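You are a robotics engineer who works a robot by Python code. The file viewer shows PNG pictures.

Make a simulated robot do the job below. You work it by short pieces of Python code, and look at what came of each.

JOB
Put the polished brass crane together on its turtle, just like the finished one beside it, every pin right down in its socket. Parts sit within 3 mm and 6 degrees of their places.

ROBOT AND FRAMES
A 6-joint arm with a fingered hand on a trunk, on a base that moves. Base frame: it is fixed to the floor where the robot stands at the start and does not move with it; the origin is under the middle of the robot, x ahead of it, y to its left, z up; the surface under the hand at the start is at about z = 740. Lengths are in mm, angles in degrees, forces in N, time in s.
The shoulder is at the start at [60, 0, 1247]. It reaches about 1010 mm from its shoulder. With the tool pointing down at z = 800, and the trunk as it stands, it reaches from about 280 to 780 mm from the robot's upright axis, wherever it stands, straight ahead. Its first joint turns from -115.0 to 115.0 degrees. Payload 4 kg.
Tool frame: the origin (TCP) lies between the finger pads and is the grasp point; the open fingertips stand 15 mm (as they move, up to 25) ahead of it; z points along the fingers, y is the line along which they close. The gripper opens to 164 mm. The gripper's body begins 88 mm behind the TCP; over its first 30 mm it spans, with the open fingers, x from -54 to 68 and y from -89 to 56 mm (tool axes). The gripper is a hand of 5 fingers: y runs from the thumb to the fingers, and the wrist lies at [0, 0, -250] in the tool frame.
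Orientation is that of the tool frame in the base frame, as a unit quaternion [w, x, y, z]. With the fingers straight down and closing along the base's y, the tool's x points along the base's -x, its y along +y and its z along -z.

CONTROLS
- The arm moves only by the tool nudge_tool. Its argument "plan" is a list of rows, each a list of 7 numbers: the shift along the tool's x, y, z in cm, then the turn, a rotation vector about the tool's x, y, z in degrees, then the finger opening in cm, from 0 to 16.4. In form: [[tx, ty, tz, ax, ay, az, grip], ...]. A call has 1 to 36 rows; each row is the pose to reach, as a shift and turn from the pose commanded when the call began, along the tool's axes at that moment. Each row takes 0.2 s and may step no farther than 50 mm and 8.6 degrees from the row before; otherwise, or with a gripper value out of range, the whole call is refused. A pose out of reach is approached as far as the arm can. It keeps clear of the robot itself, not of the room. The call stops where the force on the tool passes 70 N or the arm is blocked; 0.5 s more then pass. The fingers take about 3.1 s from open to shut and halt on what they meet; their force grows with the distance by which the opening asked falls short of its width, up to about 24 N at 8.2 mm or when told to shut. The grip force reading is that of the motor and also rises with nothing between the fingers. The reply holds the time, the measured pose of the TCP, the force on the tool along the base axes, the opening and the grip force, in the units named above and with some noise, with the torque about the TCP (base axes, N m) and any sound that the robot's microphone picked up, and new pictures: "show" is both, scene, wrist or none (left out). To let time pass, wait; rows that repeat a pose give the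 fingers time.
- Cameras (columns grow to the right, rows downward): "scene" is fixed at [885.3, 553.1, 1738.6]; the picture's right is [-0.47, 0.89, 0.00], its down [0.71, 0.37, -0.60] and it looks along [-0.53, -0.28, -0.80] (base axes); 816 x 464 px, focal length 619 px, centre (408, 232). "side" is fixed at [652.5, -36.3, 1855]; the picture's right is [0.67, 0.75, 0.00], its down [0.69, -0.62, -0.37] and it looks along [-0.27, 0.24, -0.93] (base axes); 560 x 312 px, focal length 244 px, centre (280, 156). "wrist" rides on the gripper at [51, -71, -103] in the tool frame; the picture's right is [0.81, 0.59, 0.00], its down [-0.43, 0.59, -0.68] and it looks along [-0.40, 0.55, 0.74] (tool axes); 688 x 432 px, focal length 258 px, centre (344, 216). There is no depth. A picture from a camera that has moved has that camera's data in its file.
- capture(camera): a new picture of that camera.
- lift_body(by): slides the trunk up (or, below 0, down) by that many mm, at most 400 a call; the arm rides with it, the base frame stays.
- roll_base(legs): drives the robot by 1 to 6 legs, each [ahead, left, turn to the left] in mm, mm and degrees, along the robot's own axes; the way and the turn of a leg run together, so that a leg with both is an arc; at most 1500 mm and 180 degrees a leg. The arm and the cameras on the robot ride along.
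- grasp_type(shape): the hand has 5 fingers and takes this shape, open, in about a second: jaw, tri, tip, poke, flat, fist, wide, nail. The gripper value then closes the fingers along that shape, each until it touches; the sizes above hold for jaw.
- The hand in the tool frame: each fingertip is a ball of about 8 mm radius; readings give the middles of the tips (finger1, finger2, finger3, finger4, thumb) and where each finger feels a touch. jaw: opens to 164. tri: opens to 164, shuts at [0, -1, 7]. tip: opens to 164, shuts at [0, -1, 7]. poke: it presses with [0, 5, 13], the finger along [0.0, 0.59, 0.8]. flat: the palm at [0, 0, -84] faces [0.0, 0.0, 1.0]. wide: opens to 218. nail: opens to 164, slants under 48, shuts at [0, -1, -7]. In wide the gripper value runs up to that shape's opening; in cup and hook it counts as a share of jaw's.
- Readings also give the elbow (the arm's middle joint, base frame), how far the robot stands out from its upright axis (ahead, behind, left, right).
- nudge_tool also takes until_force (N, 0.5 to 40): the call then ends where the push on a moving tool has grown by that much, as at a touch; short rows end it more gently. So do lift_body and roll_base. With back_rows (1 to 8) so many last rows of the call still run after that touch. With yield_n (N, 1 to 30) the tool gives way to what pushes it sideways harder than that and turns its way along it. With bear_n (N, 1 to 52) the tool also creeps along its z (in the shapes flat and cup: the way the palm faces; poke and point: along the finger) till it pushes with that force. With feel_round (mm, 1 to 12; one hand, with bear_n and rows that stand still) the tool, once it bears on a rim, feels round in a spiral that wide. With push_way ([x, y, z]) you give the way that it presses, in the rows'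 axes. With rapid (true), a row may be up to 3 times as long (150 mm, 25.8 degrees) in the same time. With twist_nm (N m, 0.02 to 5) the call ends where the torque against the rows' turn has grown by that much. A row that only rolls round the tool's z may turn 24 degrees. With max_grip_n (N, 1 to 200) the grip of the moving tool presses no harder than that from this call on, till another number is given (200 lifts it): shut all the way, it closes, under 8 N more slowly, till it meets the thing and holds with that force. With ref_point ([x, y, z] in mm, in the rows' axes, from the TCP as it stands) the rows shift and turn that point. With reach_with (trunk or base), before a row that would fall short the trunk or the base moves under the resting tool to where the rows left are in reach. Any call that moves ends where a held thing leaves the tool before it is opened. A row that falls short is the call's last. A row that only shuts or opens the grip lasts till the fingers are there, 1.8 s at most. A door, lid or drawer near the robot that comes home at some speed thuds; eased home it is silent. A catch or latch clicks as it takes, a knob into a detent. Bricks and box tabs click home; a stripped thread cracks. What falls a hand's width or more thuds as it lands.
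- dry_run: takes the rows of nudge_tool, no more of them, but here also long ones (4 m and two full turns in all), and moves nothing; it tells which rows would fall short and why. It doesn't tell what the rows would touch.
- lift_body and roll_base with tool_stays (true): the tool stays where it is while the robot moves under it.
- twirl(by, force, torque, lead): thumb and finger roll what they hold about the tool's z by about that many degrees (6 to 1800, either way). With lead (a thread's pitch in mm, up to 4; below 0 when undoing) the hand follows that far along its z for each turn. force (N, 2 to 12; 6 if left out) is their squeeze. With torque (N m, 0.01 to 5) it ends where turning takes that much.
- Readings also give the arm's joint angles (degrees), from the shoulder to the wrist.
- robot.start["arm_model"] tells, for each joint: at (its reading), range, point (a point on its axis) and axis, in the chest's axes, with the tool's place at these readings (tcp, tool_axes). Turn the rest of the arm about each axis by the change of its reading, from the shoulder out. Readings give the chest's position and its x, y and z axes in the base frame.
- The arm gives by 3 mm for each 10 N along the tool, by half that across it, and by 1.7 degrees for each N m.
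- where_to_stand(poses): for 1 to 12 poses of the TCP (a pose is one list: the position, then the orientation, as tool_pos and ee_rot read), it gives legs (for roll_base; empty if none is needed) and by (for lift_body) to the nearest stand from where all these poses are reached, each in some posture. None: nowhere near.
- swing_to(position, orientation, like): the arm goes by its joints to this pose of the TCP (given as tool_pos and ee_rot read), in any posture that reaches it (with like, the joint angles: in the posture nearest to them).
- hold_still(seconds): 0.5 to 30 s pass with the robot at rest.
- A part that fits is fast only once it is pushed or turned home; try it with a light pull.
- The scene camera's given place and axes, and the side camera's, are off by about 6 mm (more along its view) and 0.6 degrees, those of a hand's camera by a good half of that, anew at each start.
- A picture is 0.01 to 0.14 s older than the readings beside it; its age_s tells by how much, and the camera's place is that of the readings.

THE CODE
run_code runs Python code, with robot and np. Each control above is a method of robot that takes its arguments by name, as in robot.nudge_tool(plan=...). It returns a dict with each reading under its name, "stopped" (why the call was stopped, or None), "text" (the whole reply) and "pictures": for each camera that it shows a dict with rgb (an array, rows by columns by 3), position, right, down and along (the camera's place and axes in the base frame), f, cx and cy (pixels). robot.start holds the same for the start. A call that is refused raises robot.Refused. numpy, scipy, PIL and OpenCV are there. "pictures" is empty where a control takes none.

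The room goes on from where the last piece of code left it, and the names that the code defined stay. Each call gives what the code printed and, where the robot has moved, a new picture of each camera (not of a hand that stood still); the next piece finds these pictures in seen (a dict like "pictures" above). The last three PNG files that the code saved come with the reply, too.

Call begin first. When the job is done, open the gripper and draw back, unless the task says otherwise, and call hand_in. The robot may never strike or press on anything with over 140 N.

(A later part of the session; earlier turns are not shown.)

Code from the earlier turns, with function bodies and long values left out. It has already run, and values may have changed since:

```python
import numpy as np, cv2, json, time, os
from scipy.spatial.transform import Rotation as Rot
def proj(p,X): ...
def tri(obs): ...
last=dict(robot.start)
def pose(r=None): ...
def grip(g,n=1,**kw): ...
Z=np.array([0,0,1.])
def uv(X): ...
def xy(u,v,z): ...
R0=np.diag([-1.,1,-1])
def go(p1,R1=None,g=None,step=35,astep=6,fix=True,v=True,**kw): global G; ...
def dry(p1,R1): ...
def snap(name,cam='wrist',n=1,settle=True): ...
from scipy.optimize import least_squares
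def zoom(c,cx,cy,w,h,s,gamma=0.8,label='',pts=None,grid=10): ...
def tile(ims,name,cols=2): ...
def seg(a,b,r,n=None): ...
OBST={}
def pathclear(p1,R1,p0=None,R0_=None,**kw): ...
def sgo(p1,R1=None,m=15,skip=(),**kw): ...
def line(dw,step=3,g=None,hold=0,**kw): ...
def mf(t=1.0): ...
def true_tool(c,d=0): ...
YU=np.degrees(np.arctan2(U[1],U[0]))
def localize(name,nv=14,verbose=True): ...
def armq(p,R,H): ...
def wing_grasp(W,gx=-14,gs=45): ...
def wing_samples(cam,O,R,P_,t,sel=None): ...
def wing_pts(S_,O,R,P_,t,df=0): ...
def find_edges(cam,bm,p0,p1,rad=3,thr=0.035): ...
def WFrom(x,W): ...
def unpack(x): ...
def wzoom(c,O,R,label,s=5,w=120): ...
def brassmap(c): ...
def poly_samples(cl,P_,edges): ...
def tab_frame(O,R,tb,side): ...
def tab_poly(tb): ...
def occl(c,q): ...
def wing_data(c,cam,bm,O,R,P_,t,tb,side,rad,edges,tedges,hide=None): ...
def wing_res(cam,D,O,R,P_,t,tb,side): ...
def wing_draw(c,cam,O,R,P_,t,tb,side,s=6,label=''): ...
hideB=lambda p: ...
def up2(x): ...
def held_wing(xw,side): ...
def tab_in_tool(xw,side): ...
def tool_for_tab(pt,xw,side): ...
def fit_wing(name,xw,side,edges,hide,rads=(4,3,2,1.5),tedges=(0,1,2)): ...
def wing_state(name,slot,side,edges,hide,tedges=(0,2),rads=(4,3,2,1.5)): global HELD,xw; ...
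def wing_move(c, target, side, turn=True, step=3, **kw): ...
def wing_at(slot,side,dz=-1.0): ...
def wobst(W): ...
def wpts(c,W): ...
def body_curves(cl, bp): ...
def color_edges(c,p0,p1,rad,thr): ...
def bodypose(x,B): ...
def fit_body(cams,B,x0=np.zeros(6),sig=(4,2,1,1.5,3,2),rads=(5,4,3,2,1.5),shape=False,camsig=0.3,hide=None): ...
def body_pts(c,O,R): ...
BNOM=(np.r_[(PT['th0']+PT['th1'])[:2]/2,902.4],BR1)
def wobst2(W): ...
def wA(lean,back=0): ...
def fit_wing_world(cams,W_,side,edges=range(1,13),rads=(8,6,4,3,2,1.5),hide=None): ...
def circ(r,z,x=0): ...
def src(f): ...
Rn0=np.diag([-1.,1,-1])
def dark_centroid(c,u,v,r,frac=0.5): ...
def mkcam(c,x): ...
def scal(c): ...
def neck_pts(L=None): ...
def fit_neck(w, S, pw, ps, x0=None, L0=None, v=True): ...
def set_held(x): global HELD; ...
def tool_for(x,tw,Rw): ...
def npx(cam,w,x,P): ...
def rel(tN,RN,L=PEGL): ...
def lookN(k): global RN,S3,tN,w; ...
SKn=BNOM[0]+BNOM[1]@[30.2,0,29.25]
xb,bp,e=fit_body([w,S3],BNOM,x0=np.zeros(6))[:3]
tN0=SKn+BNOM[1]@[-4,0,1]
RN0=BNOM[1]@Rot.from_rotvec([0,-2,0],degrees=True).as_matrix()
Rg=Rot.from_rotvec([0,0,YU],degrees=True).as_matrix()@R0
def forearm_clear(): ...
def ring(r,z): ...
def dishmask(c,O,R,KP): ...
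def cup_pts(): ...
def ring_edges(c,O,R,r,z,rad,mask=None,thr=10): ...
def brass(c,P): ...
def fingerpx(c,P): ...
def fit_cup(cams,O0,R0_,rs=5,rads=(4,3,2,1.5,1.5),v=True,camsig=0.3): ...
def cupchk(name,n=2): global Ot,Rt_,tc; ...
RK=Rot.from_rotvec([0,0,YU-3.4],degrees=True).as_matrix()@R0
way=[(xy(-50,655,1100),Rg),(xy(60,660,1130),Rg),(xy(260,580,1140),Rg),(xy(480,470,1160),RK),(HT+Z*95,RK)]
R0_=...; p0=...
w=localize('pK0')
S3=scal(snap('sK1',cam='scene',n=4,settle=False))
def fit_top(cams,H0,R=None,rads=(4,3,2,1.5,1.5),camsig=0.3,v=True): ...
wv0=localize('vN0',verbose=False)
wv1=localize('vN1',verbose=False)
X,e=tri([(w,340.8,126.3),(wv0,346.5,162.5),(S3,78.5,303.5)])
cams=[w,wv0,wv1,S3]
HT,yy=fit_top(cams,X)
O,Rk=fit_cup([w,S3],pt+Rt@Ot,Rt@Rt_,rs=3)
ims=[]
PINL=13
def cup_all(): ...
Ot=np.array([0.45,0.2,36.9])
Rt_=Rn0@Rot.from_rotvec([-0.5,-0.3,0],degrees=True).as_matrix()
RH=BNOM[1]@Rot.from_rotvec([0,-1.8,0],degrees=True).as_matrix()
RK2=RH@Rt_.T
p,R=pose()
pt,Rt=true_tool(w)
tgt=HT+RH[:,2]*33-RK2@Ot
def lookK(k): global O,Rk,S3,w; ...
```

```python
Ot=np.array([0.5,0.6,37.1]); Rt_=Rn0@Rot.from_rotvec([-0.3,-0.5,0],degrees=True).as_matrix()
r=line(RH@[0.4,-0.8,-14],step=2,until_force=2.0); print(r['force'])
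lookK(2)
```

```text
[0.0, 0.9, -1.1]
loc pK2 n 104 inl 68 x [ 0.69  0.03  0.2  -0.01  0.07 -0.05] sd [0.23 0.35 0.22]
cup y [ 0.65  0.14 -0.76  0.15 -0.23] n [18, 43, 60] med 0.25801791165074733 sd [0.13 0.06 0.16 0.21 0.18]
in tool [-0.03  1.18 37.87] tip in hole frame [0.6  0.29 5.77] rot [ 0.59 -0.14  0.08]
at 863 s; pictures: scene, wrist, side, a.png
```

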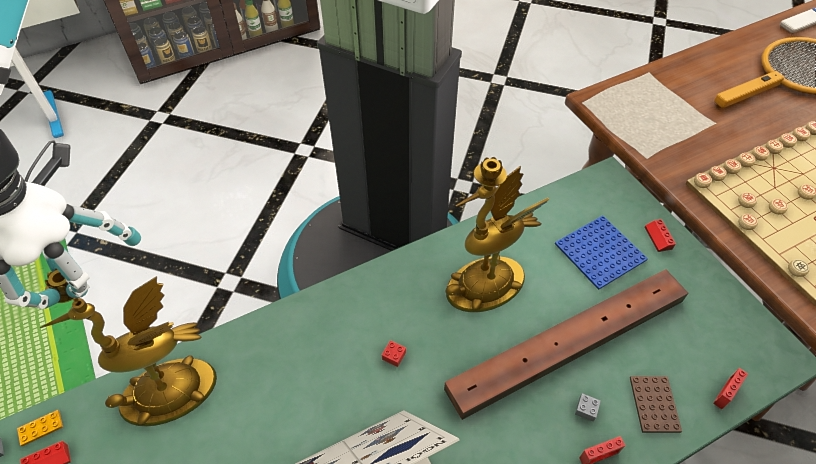

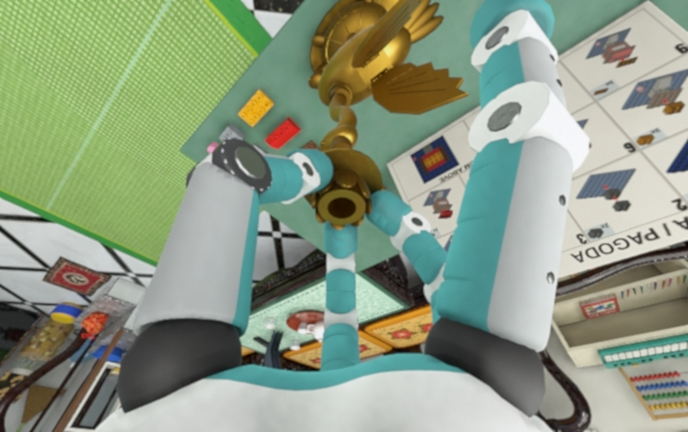

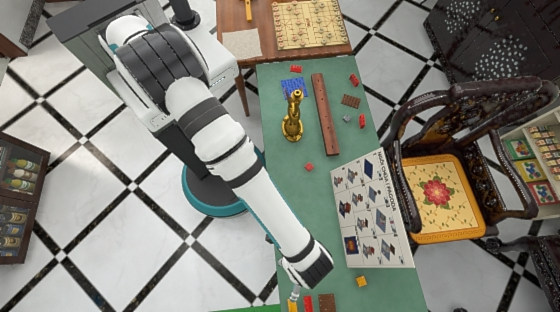

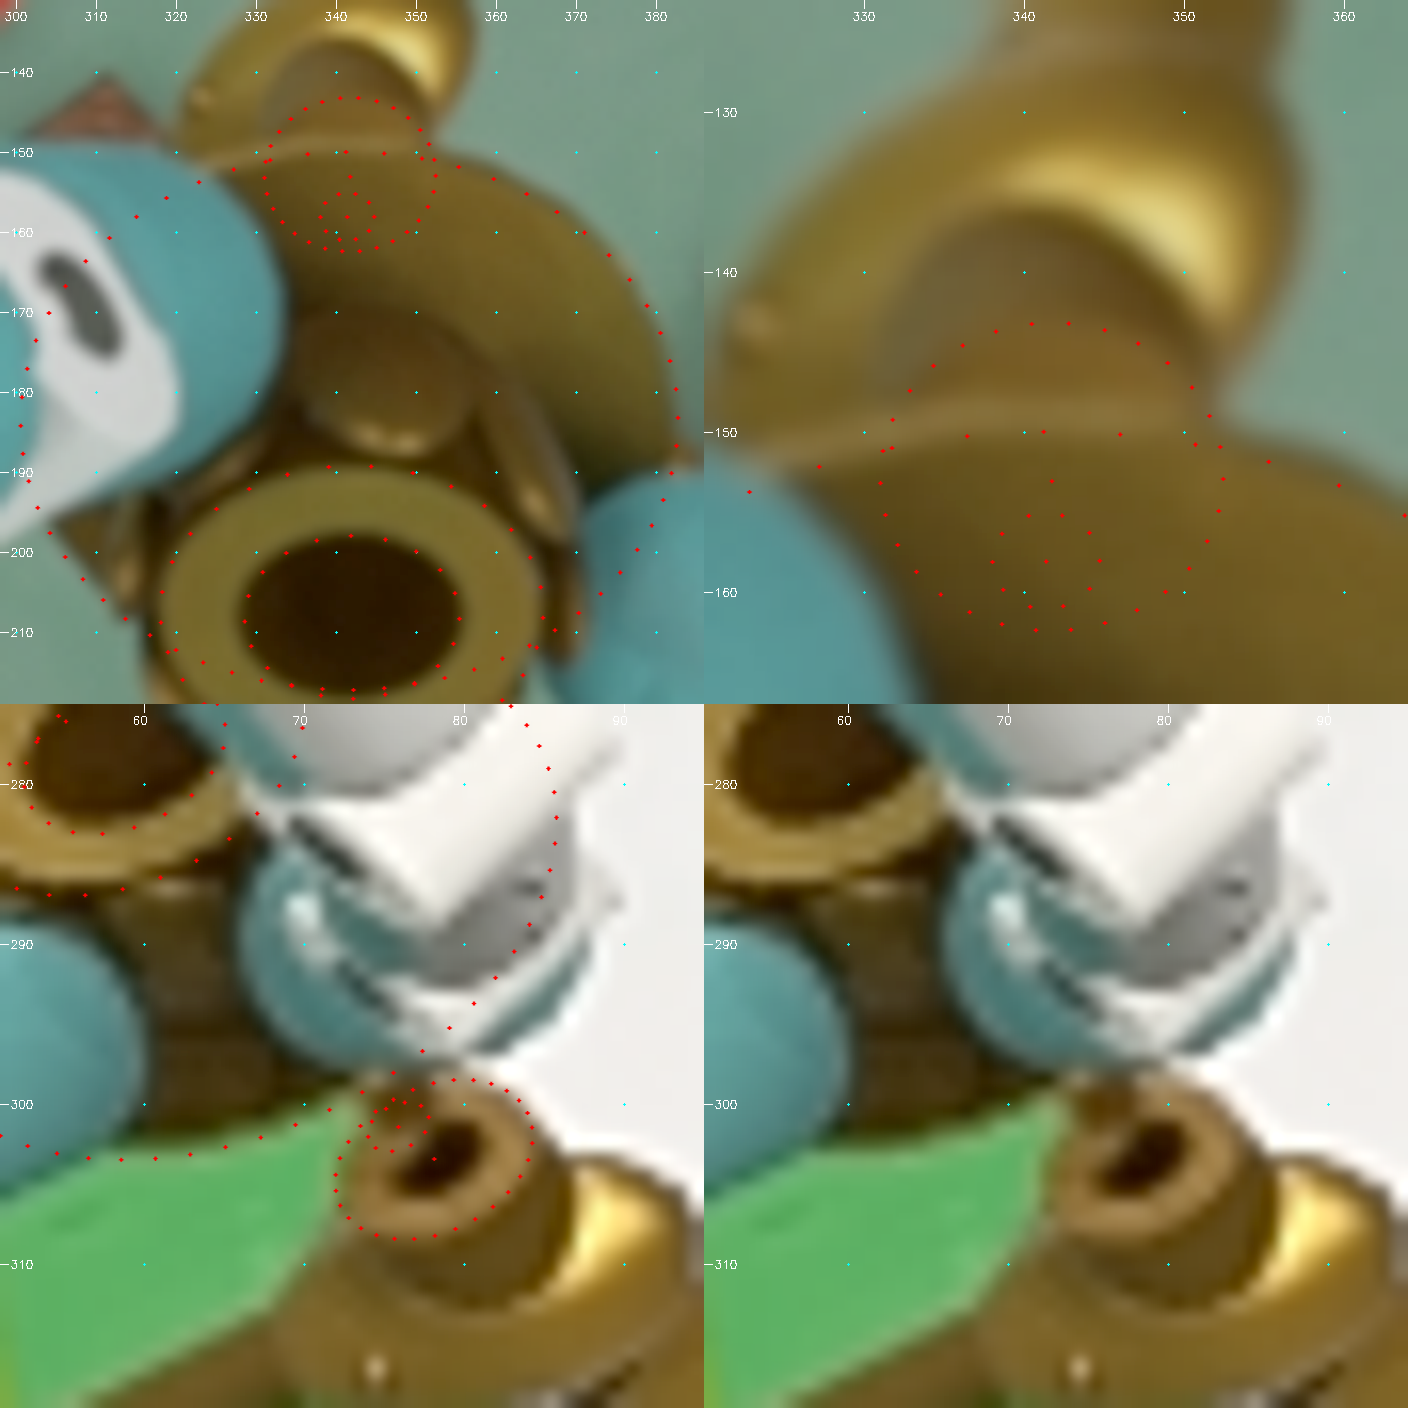

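```python
r=line(RH@[-0.2,0.1,-13],step=0.8,until_force=1.8); print(r['force'],pose()[0])
lookK(3); print(mf(1.0))
```

```text
[0.6, -0.3, -0.8] [ 712.3  -12.5 1091.5]
loc pK3 n 97 inl 64 x [ 0.04  0.21  1.16 -0.06  0.05 -0.05] sd [0.23 0.37 0.22]
cup y [-1.29 -0.85  1.53 -1.01 -0.89] n [18, 37, 60] med 0.26483984586365206 sd [0.16 0.07 0.19 0.23 0.19]
in tool [ 0.49 -1.37 35.53] tip in hole frame [-0.09 -2.81 -5.32] rot [-0.53 -0.8   0.07]
[ 0.11  0.09 -0.95]
at 868 s; pictures: scene, wrist, side, a.png
```

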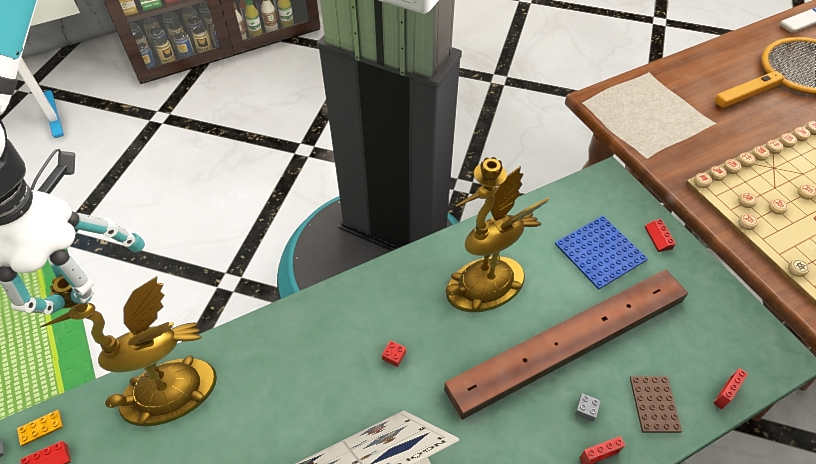

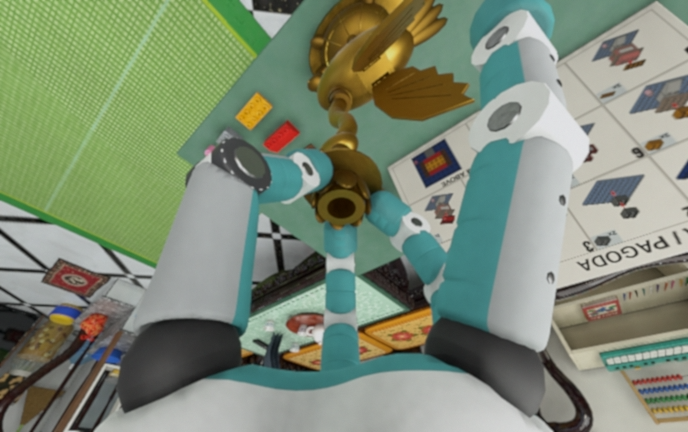

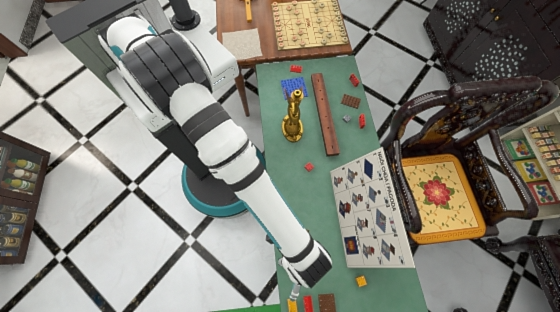

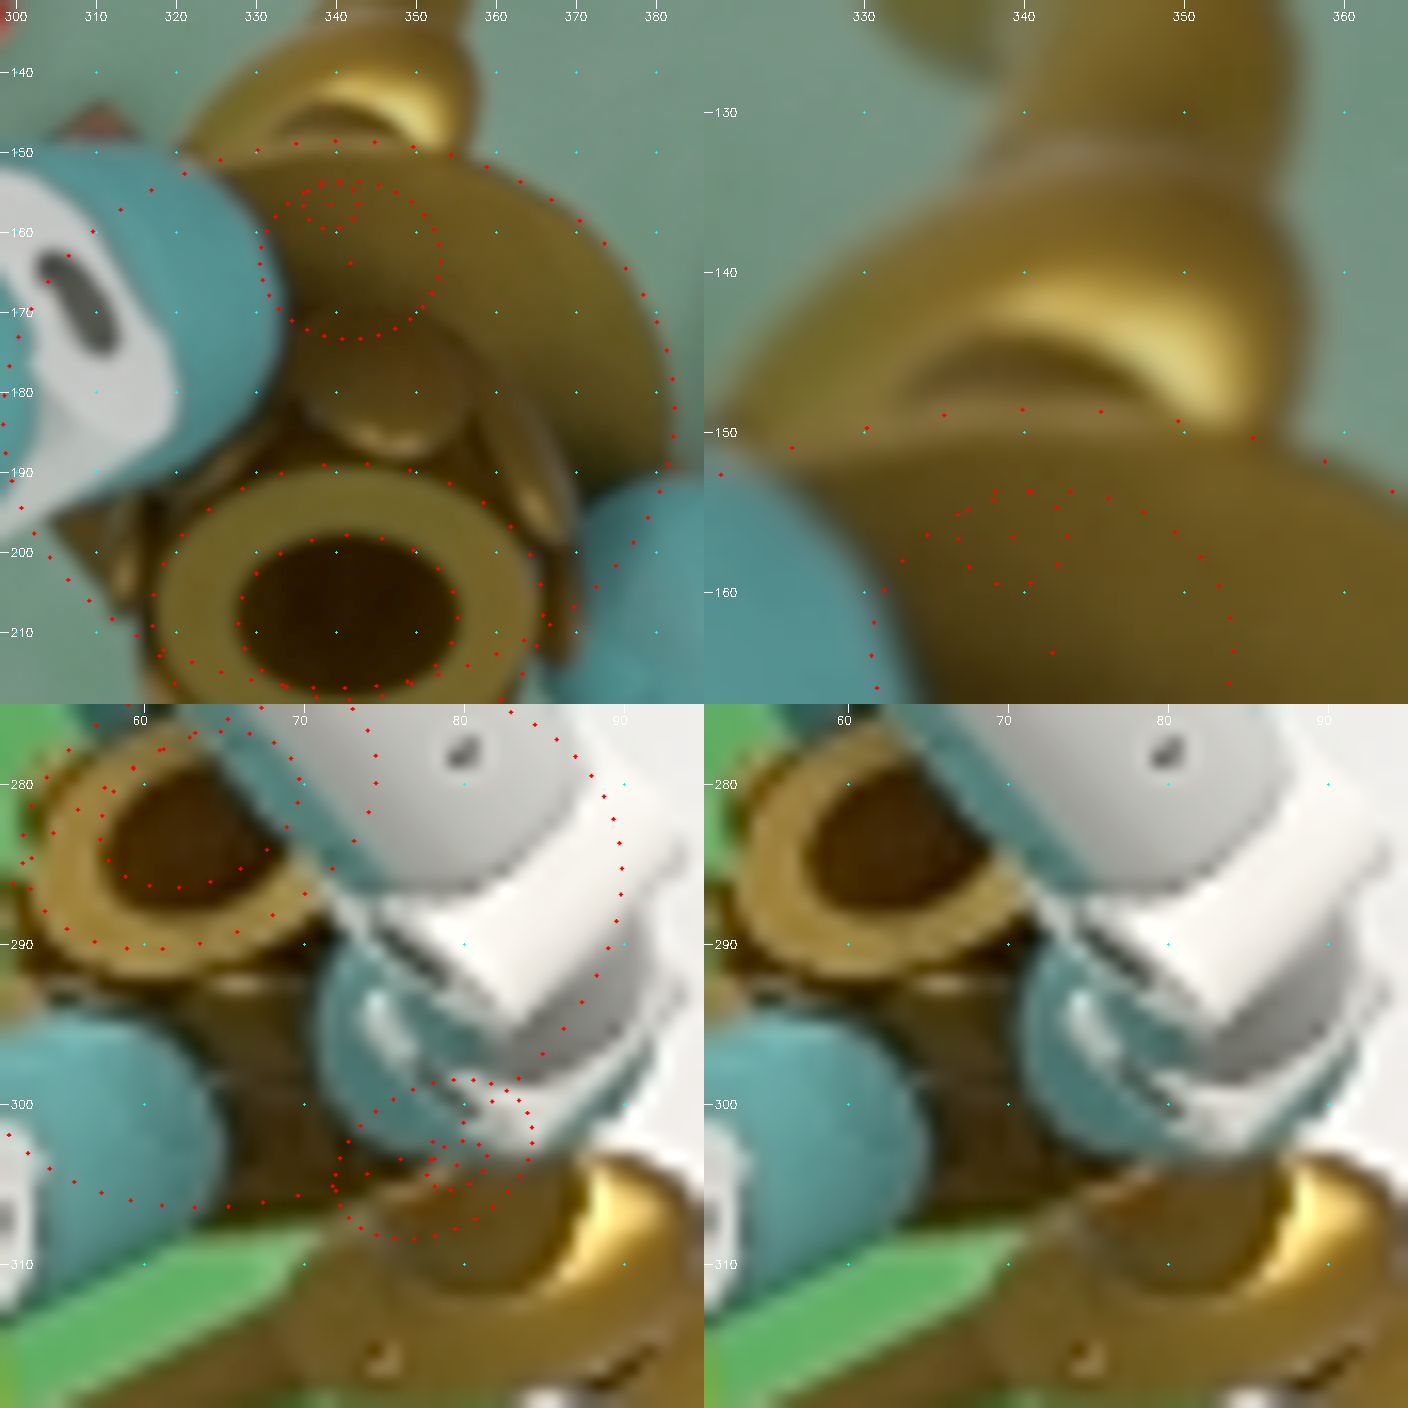

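```python
r=line(RH@[0,0,-10],step=0.6,until_force=2.2); print(r['force'],pose()[0]); print(mf(1.0))
snap('pK4',n=2); S3=scal(snap('sK5',cam='scene',n=4,settle=False)); w=localize('pK4')
pt,Rt=true_tool(w); O,Rk=fit_cup([w,S3],pt+Rt@Ot,Rt@Rt_,rs=0.5); print(Rt.T@(O-pt),RH.T@(O-HT))
W=np.vstack([O+cup_all()@Rk.T,HT+ring(7.5,0)[::2]@RH.T,HT])
tile([zoom(w,342,145,200,200,4,pts=proj(w,W)),zoom(S3,120,335,160,160,5,pts=proj(S3,W))],'a.png')
```

```text
STOP: stopped in row 17: the force on the tool changed by as much as was asked; the commanded pose now lies on the row's line, as far along as the tool got
[0.7, -0.8, 0.7] [ 712.4  -11.9 1083.8]
[0.03 0.32 0.75]
loc pK4 n 105 inl 71 x [ 0.69 -0.61 -0.29  0.02 -0.03  0.01] sd [0.22 0.35 0.21]
cup y [-0.26 -0.66  0.33 -0.38 -0.32 -0.13 -0.29  0.33] n [18, 43, 60] med 0.2556929694423308 sd [0.14 0.06 0.15 0.22 0.18]
[ 0.12 -0.27 36.76] [ 0.15 -0.63 -1.61]
at 874 s; pictures: scene, wrist, side, a.png
```

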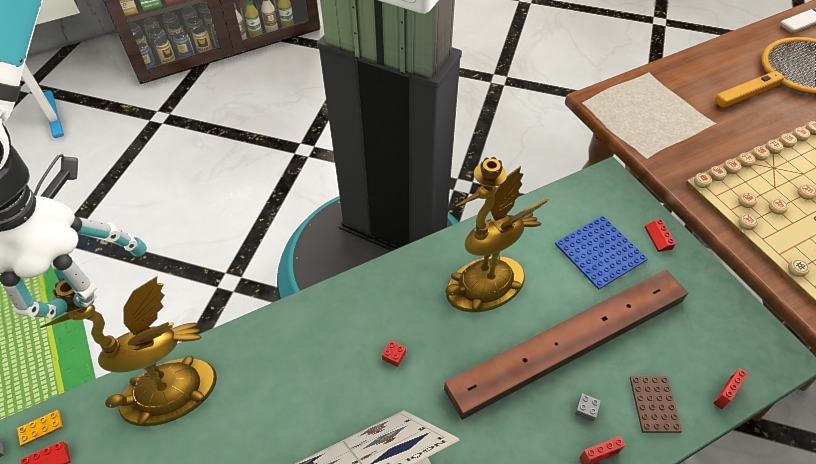

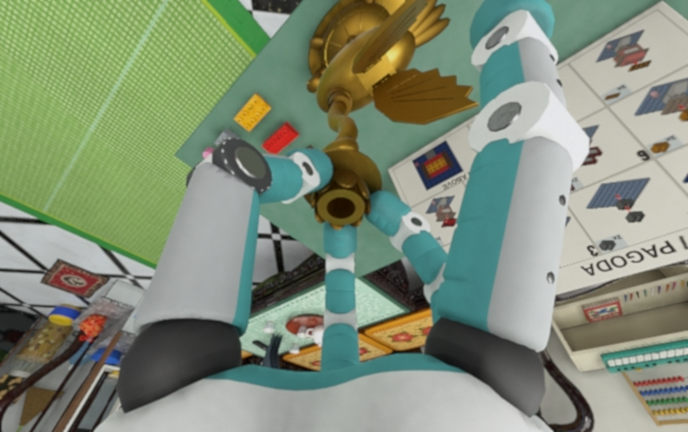

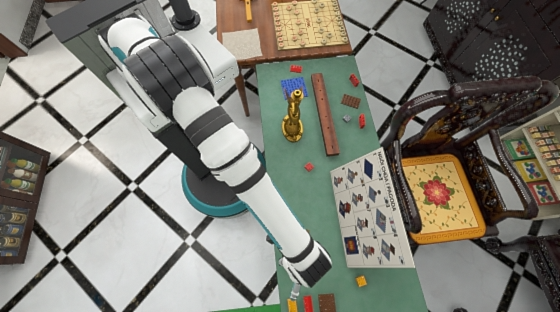

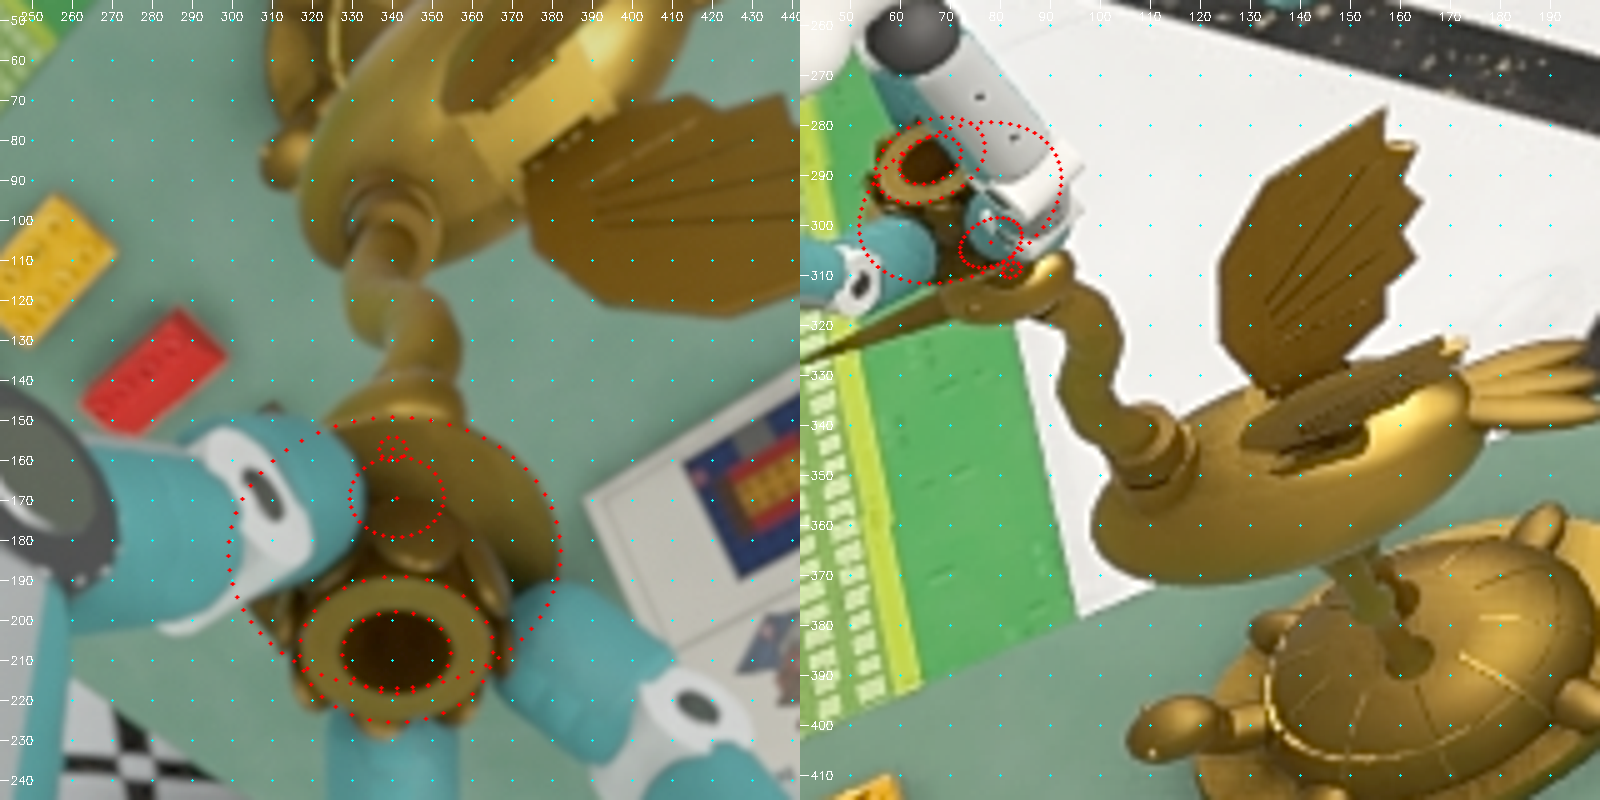

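```python
HTn=SKn+Z*117.5
d=HTn-HT; d[2]=-0.2; print(uv(HTn),uv(d))
p,R=pose(); R2=BNOM[1]@Rt_.T
tgt=(HTn-Z*1.4)-R2@Ot
print(uv(tgt-pt))
r=go(p+(tgt-pt),R2,step=0.7,astep=0.2,fix=False,until_force=4.0); print(mf(1.0))
def cup_world(k):
    global w,S3,O,Rk
    snap(f'pK{k}',n=2); S3=scal(snap(f'sK{k+1}',cam='scene',n=4,settle=False)); w=localize(f'pK{k}')
    pt,Rt=true_tool(w); O,Rk=fit_cup([w,S3],pt+Rt@Ot,Rt@Rt_,rs=1.5,rads=(6,4,3,2,1.5)); print('in tool',Rt.T@(O-pt),'vs nominal',BNOM[1].T@(O-HTn),Rot.from_matrix(BNOM[1].T@Rk).as_rotvec(degrees=True))
    print('body',fit_body([w,S3],BNOM,sig=(4,2,1,0.5,3,2))[0])
    W=np.vstack([O+cup_all()@Rk.T])
    tile([zoom(w,342,130,200,200,4,pts=proj(w,W)),zoom(S3,120,335,160,160,5,pts=proj(S3,W))],'a.png')
cup_world(5)
```

```text
[ 600.6   399.07 1049.15] [ 8.28  0.12 -0.2 ]
[9.56 0.09 0.49]
at uv [ 600.22  398.2  1084.4 ] err [-0.19  0.6   0.11] ang 0.31 F [0.6, -0.2, -0.5] gap 31.7 J [1.9, 56.9, 0.0, 71.6, 1.0, 51.5, -54.3]
[-0.25 -0.02 -1.35]
loc pK5 n 101 inl 73 x [ 0.29 -0.16 -0.4   0.07  0.01  0.04] sd [0.21 0.34 0.2 ]
cup y [-0.79 -0.86  0.78 -0.93  0.18 -0.61 -0.29  0.43] n [18, 36, 60] med 0.24969813293729307 sd [0.14 0.07 0.16 0.25 0.2 ]
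in tool [ 0.69 -1.05 36.31] vs nominal [-0.39 -1.63 -0.75] [-0.69  0.18  0.06]
body [-1.97 -0.47 -0.82  0.2  -1.07  0.05]
at 879 s; pictures: scene, wrist, side, a.png
```

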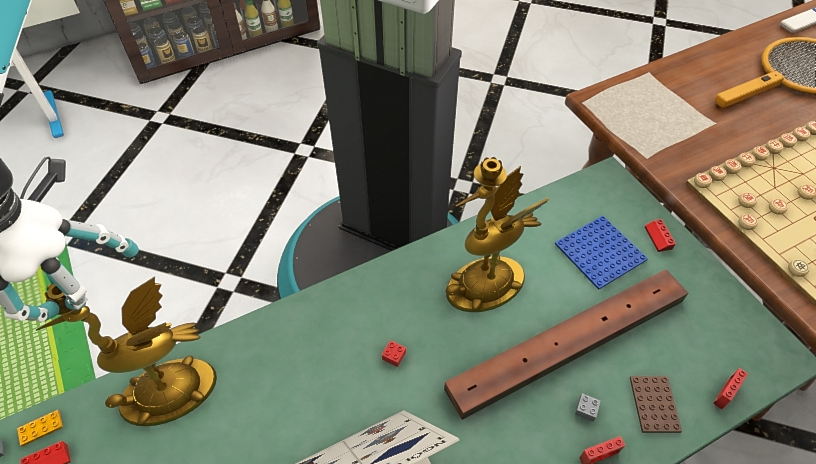

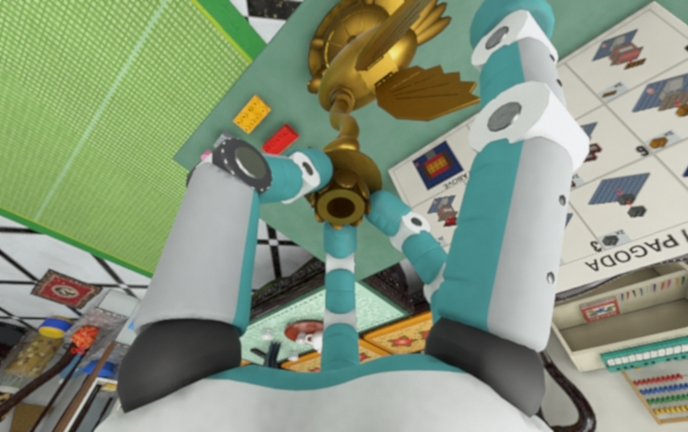

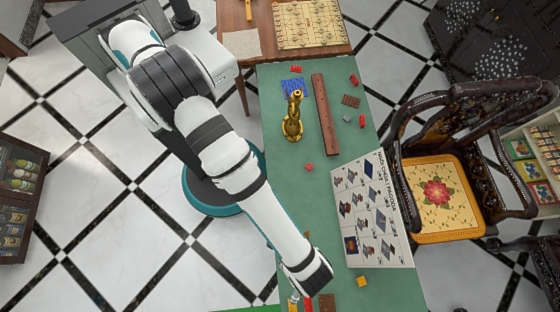

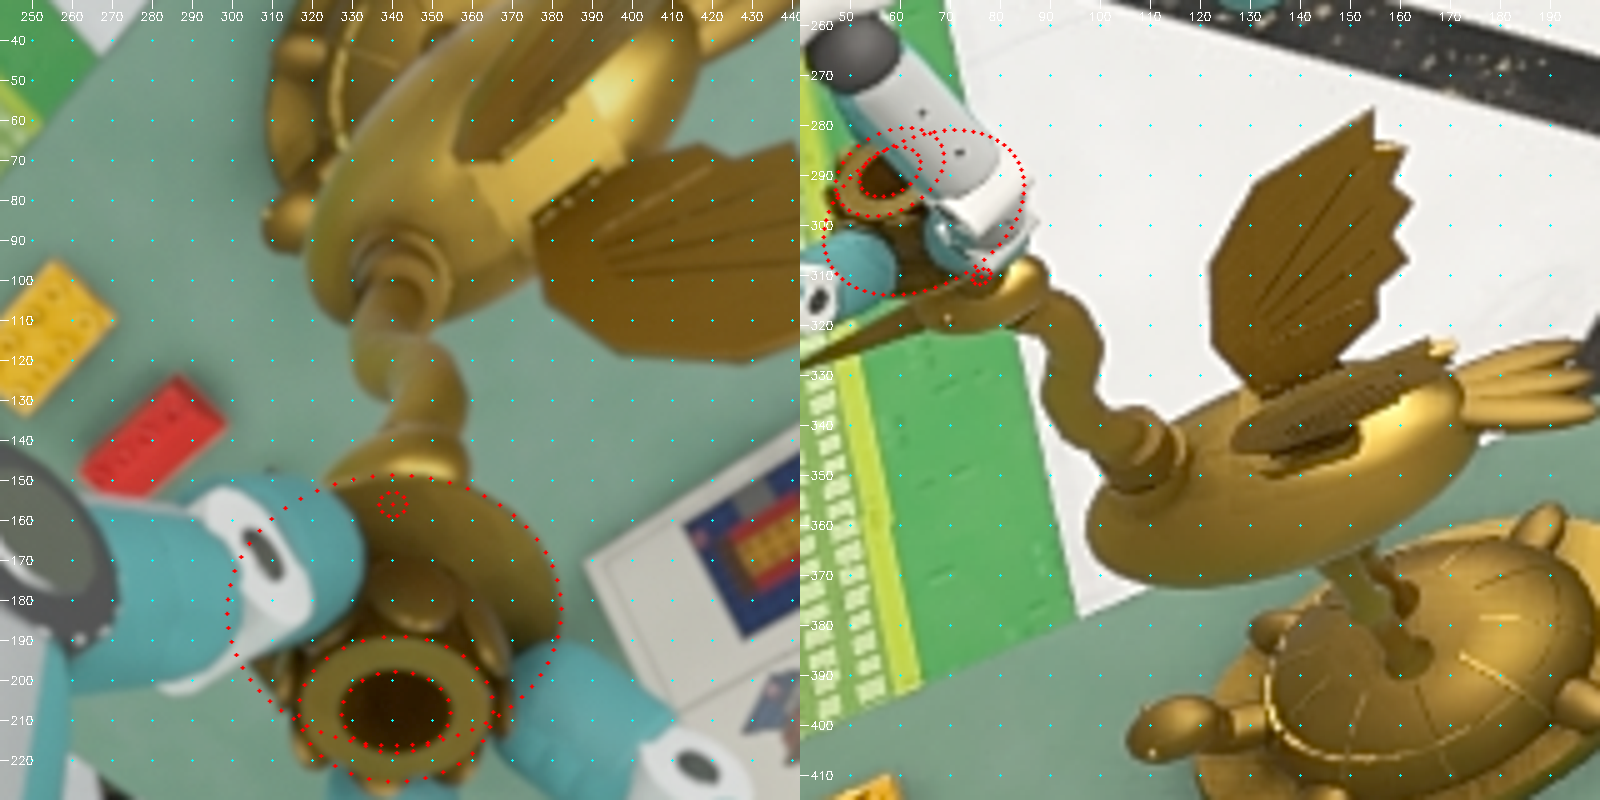

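```python
r=line(BNOM[1]@[2.0,0.8,0],step=0.5,until_force=3.0); print(r['force'])
r=line([0,0,-4],step=0.4,until_force=4.0); print(r['force'],pose()[0]); print(mf(1.5))
cup_world(6)
```

```text
[0.0, -1.0, -1.5]
STOP: stopped in row 11: the force on the tool changed by as much as was asked; the commanded pose now lies on the row's line, as far along as the tool got
[-0.6, -0.2, 0.0] [ 722.3  -17.7 1082.9]
[-0.15  0.12 -0.06]
loc pK6 n 107 inl 77 x [ 0.24 -0.34  0.68  0.07 -0.04  0.02] sd [0.21 0.33 0.19]
cup y [-0.76 -0.79  0.85 -1.03 -0.32 -0.44 -0.43  0.53] n [19, 38, 60] med 0.258059119917308 sd [0.14 0.07 0.16 0.24 0.19]
in tool [ 0.45 -1.02 36.24] vs nominal [ 2.68 -1.07 -2.09] [-0.77 -0.3   0.06]
body [ 1.24 -0.42 -0.96  0.24  0.5   0.16]
at 885 s; pictures: scene, wrist, side, a.png
```

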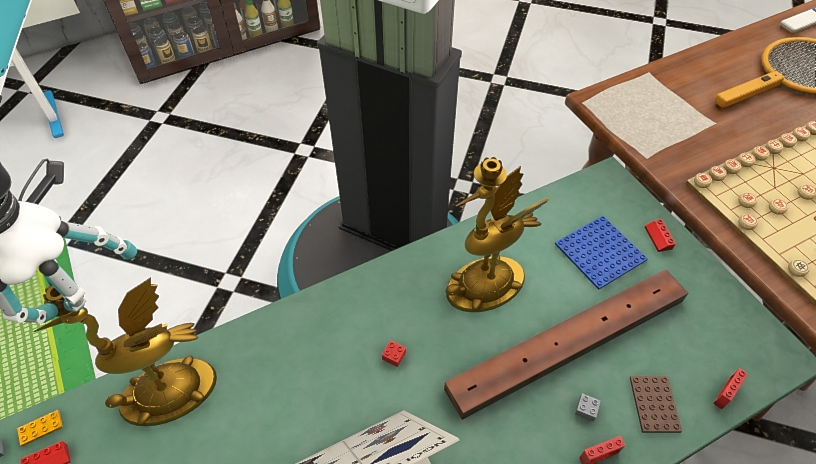

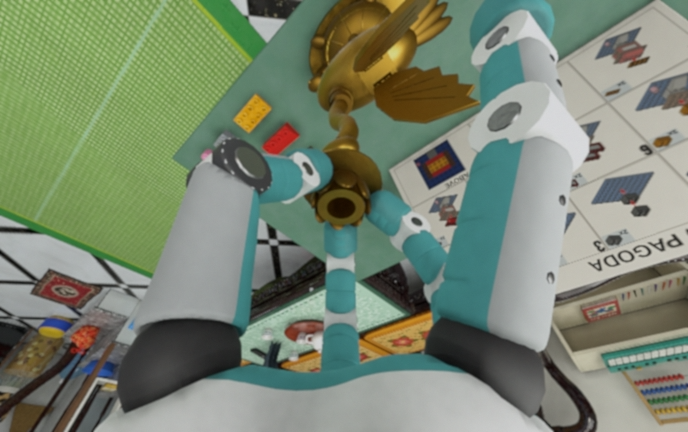

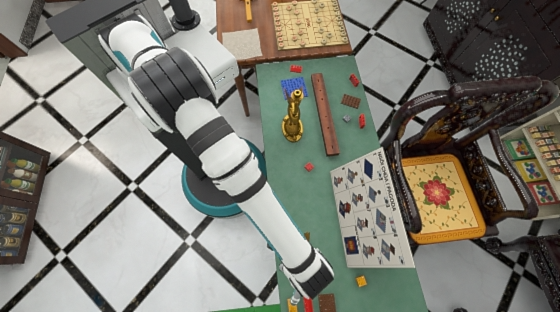

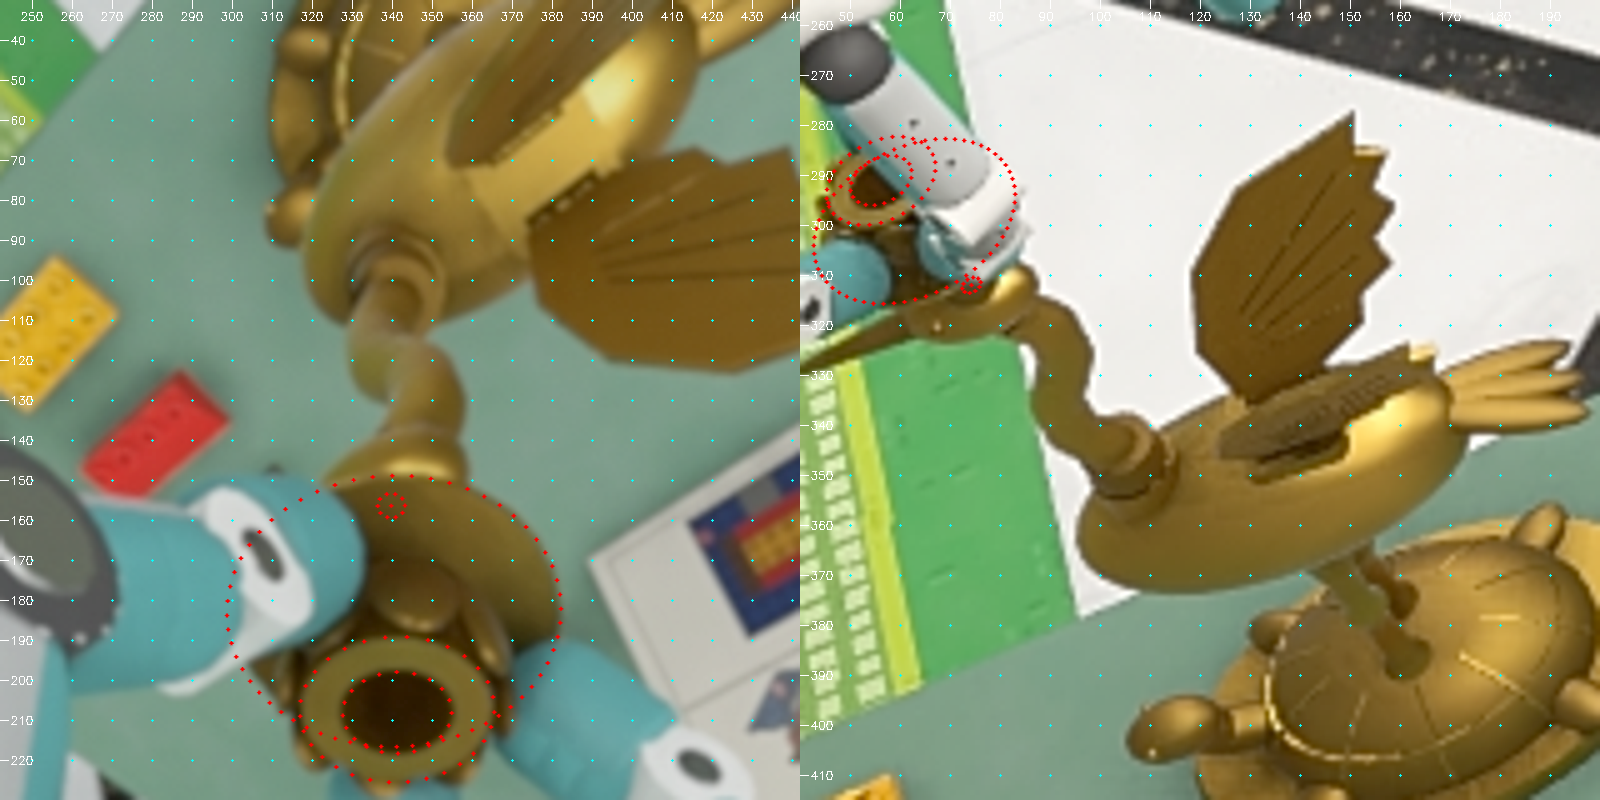

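```python
r=line(BNOM[1]@[-2.2,0.3,0.1],step=0.5,until_force=3.0); print(r['force'],mf(1.5))
cup_world(7)
for g in (34,38,46,56):
    G=g; r=grip(g,2); print(g,r['finger_gap'],r['force'],r.get('touch'),r['stopped'])
HELD=None
print(mf(2.0))
cup_world(8)
```

```text
[0.4, 0.6, 2.1] [ 0.27 -0.48  2.01]
loc pK7 n 103 inl 76 x [ 0.05 -0.19  0.4   0.02  0.03  0.  ] sd [0.21 0.34 0.2 ]
cup y [-0.4  -0.84  1.2  -0.46 -1.29 -0.14 -0.33  0.37] n [18, 40, 60] med 0.25317743479221866 sd [0.14 0.07 0.16 0.25 0.19]
in tool [-0.37 -0.54 35.88] vs nominal [ 0.78 -0.03 -2.13] [-0.21 -1.28  0.07]
body [ 0.73 -0.2  -0.87  0.16  0.28  0.11]
34 35.5 [0.2, -0.3, 0.6] [None, [9.1, 12.9, 4.0], [-9.4, 12.3, 4.3], None, [0.5, -15.0, 5.8]] None
38 37.5 [0.1, 0.3, 0.5] None None
46 45.8 [0.2, -0.4, 1.0] None None
56 57.4 [0.9, -0.9, -0.1] None None
[0.01 0.09 0.03]
loc pK8 n 77 inl 54 x [ 0.76  0.28  0.21  0.   -0.04 -0.04] sd [0.24 0.37 0.22]
cup y [ 1.32 -2.69  1.34 -0.48  1.16  0.11 -0.3   0.27] n [35, 48, 60] med 0.2669239820334434 sd [0.12 0.04 0.14 0.19 0.13]
in tool [-1.58 -0.94 35.71] vs nominal [ 2.07 -0.72 -2.57] [-0.23  1.18  0.08]
body [ 1.55 -0.52 -0.95  0.29  0.63 -0.08]
at 895 s; pictures: scene, wrist, side, a.png
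```

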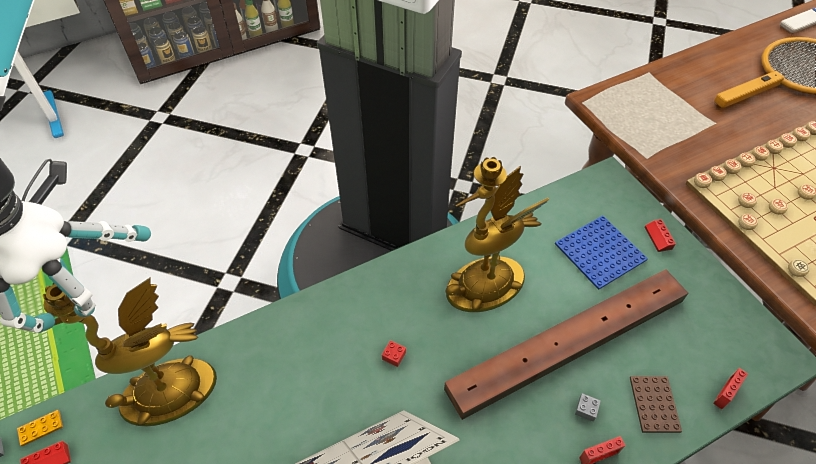

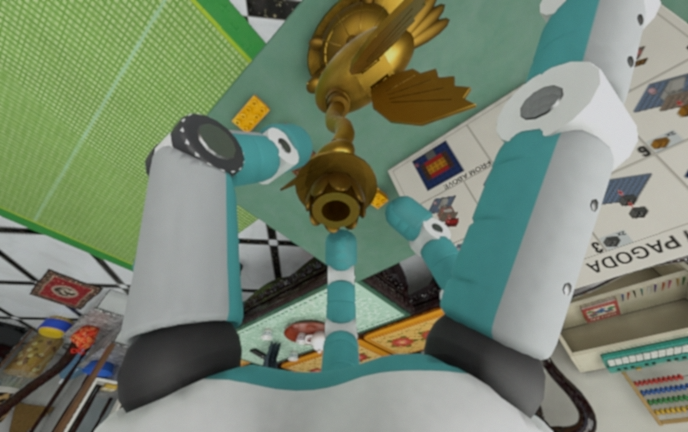

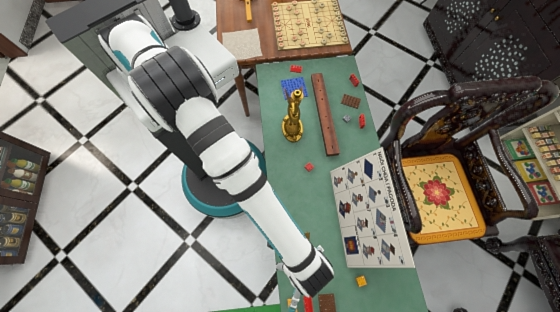

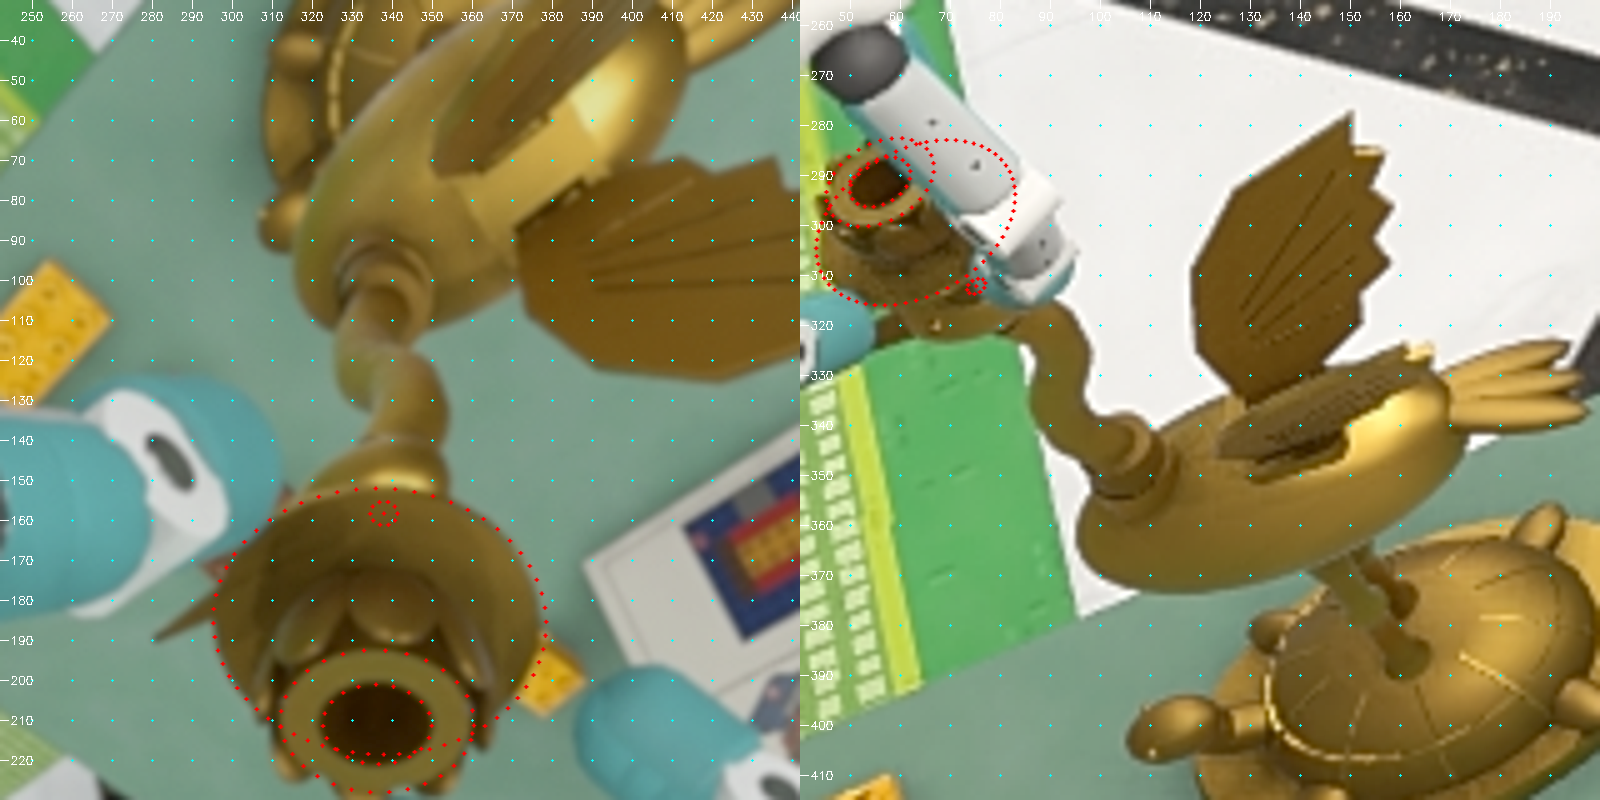

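```python
r=line([0,0,40],step=3,until_force=2.5); print(r['force'],r.get('touch'))
OBST['neck']=np.vstack([seg(SKn+Z*5,SKn+Z*110,14),seg(SKn+BNOM[1]@[10,0,98],SKn+BNOM[1]@[58,0,94.5],4)])
OBST['cup']=np.vstack([[np.r_[HTn+Z*28,17]],np.c_[HTn+ring(20,19)[::5],np.full(12,5)]])
def watch(k,O0=None):
    global w,S3,O,Rk,xb
    snap(f'vK{k}',n=2); S3=scal(snap(f'sV{k}',cam='scene',n=4,settle=False)); w=localize(f'vK{k}',verbose=False)
    O,Rk=fit_cup([w,S3],O if O0 is None else O0,BNOM[1],rs=2,rads=(6,4,3,2,1.5),v=False); xb=fit_body([w,S3],BNOM,sig=(4,2,1,0.5,3,2))[0]
    print(last['t'],'cup',BNOM[1].T@(O-HTn),Rot.from_matrix(BNOM[1].T@Rk).as_rotvec(degrees=True),'body',xb)
watch(0); mf(10); watch(1); mf(20); watch(2)
W=O+cup_pts()@Rk.T
tile([zoom(w,342,110,200,200,4,pts=proj(w,W)),zoom(S3,120,335,200,200,4,pts=proj(S3,W))],'a.png')
```

```text
[0.0, 0.9, -0.3] None
899.1 cup [ 2.41 -0.43 -2.75] [-0.62 -0.06  0.  ] body [ 1.03 -0.35 -0.18 -0.06  0.73  0.08]
909.7 cup [ 2.41 -0.35 -2.87] [-0.58 -0.1   0.  ] body [ 1.03 -0.32 -0.23 -0.09  0.69  0.05]
930.2 cup [ 2.36 -0.31 -2.98] [-0.55 -0.02  0.  ] body [ 1.06 -0.37 -0.29 -0.01  0.67  0.08]
at 930 s; pictures: scene, wrist, side, a.png
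```

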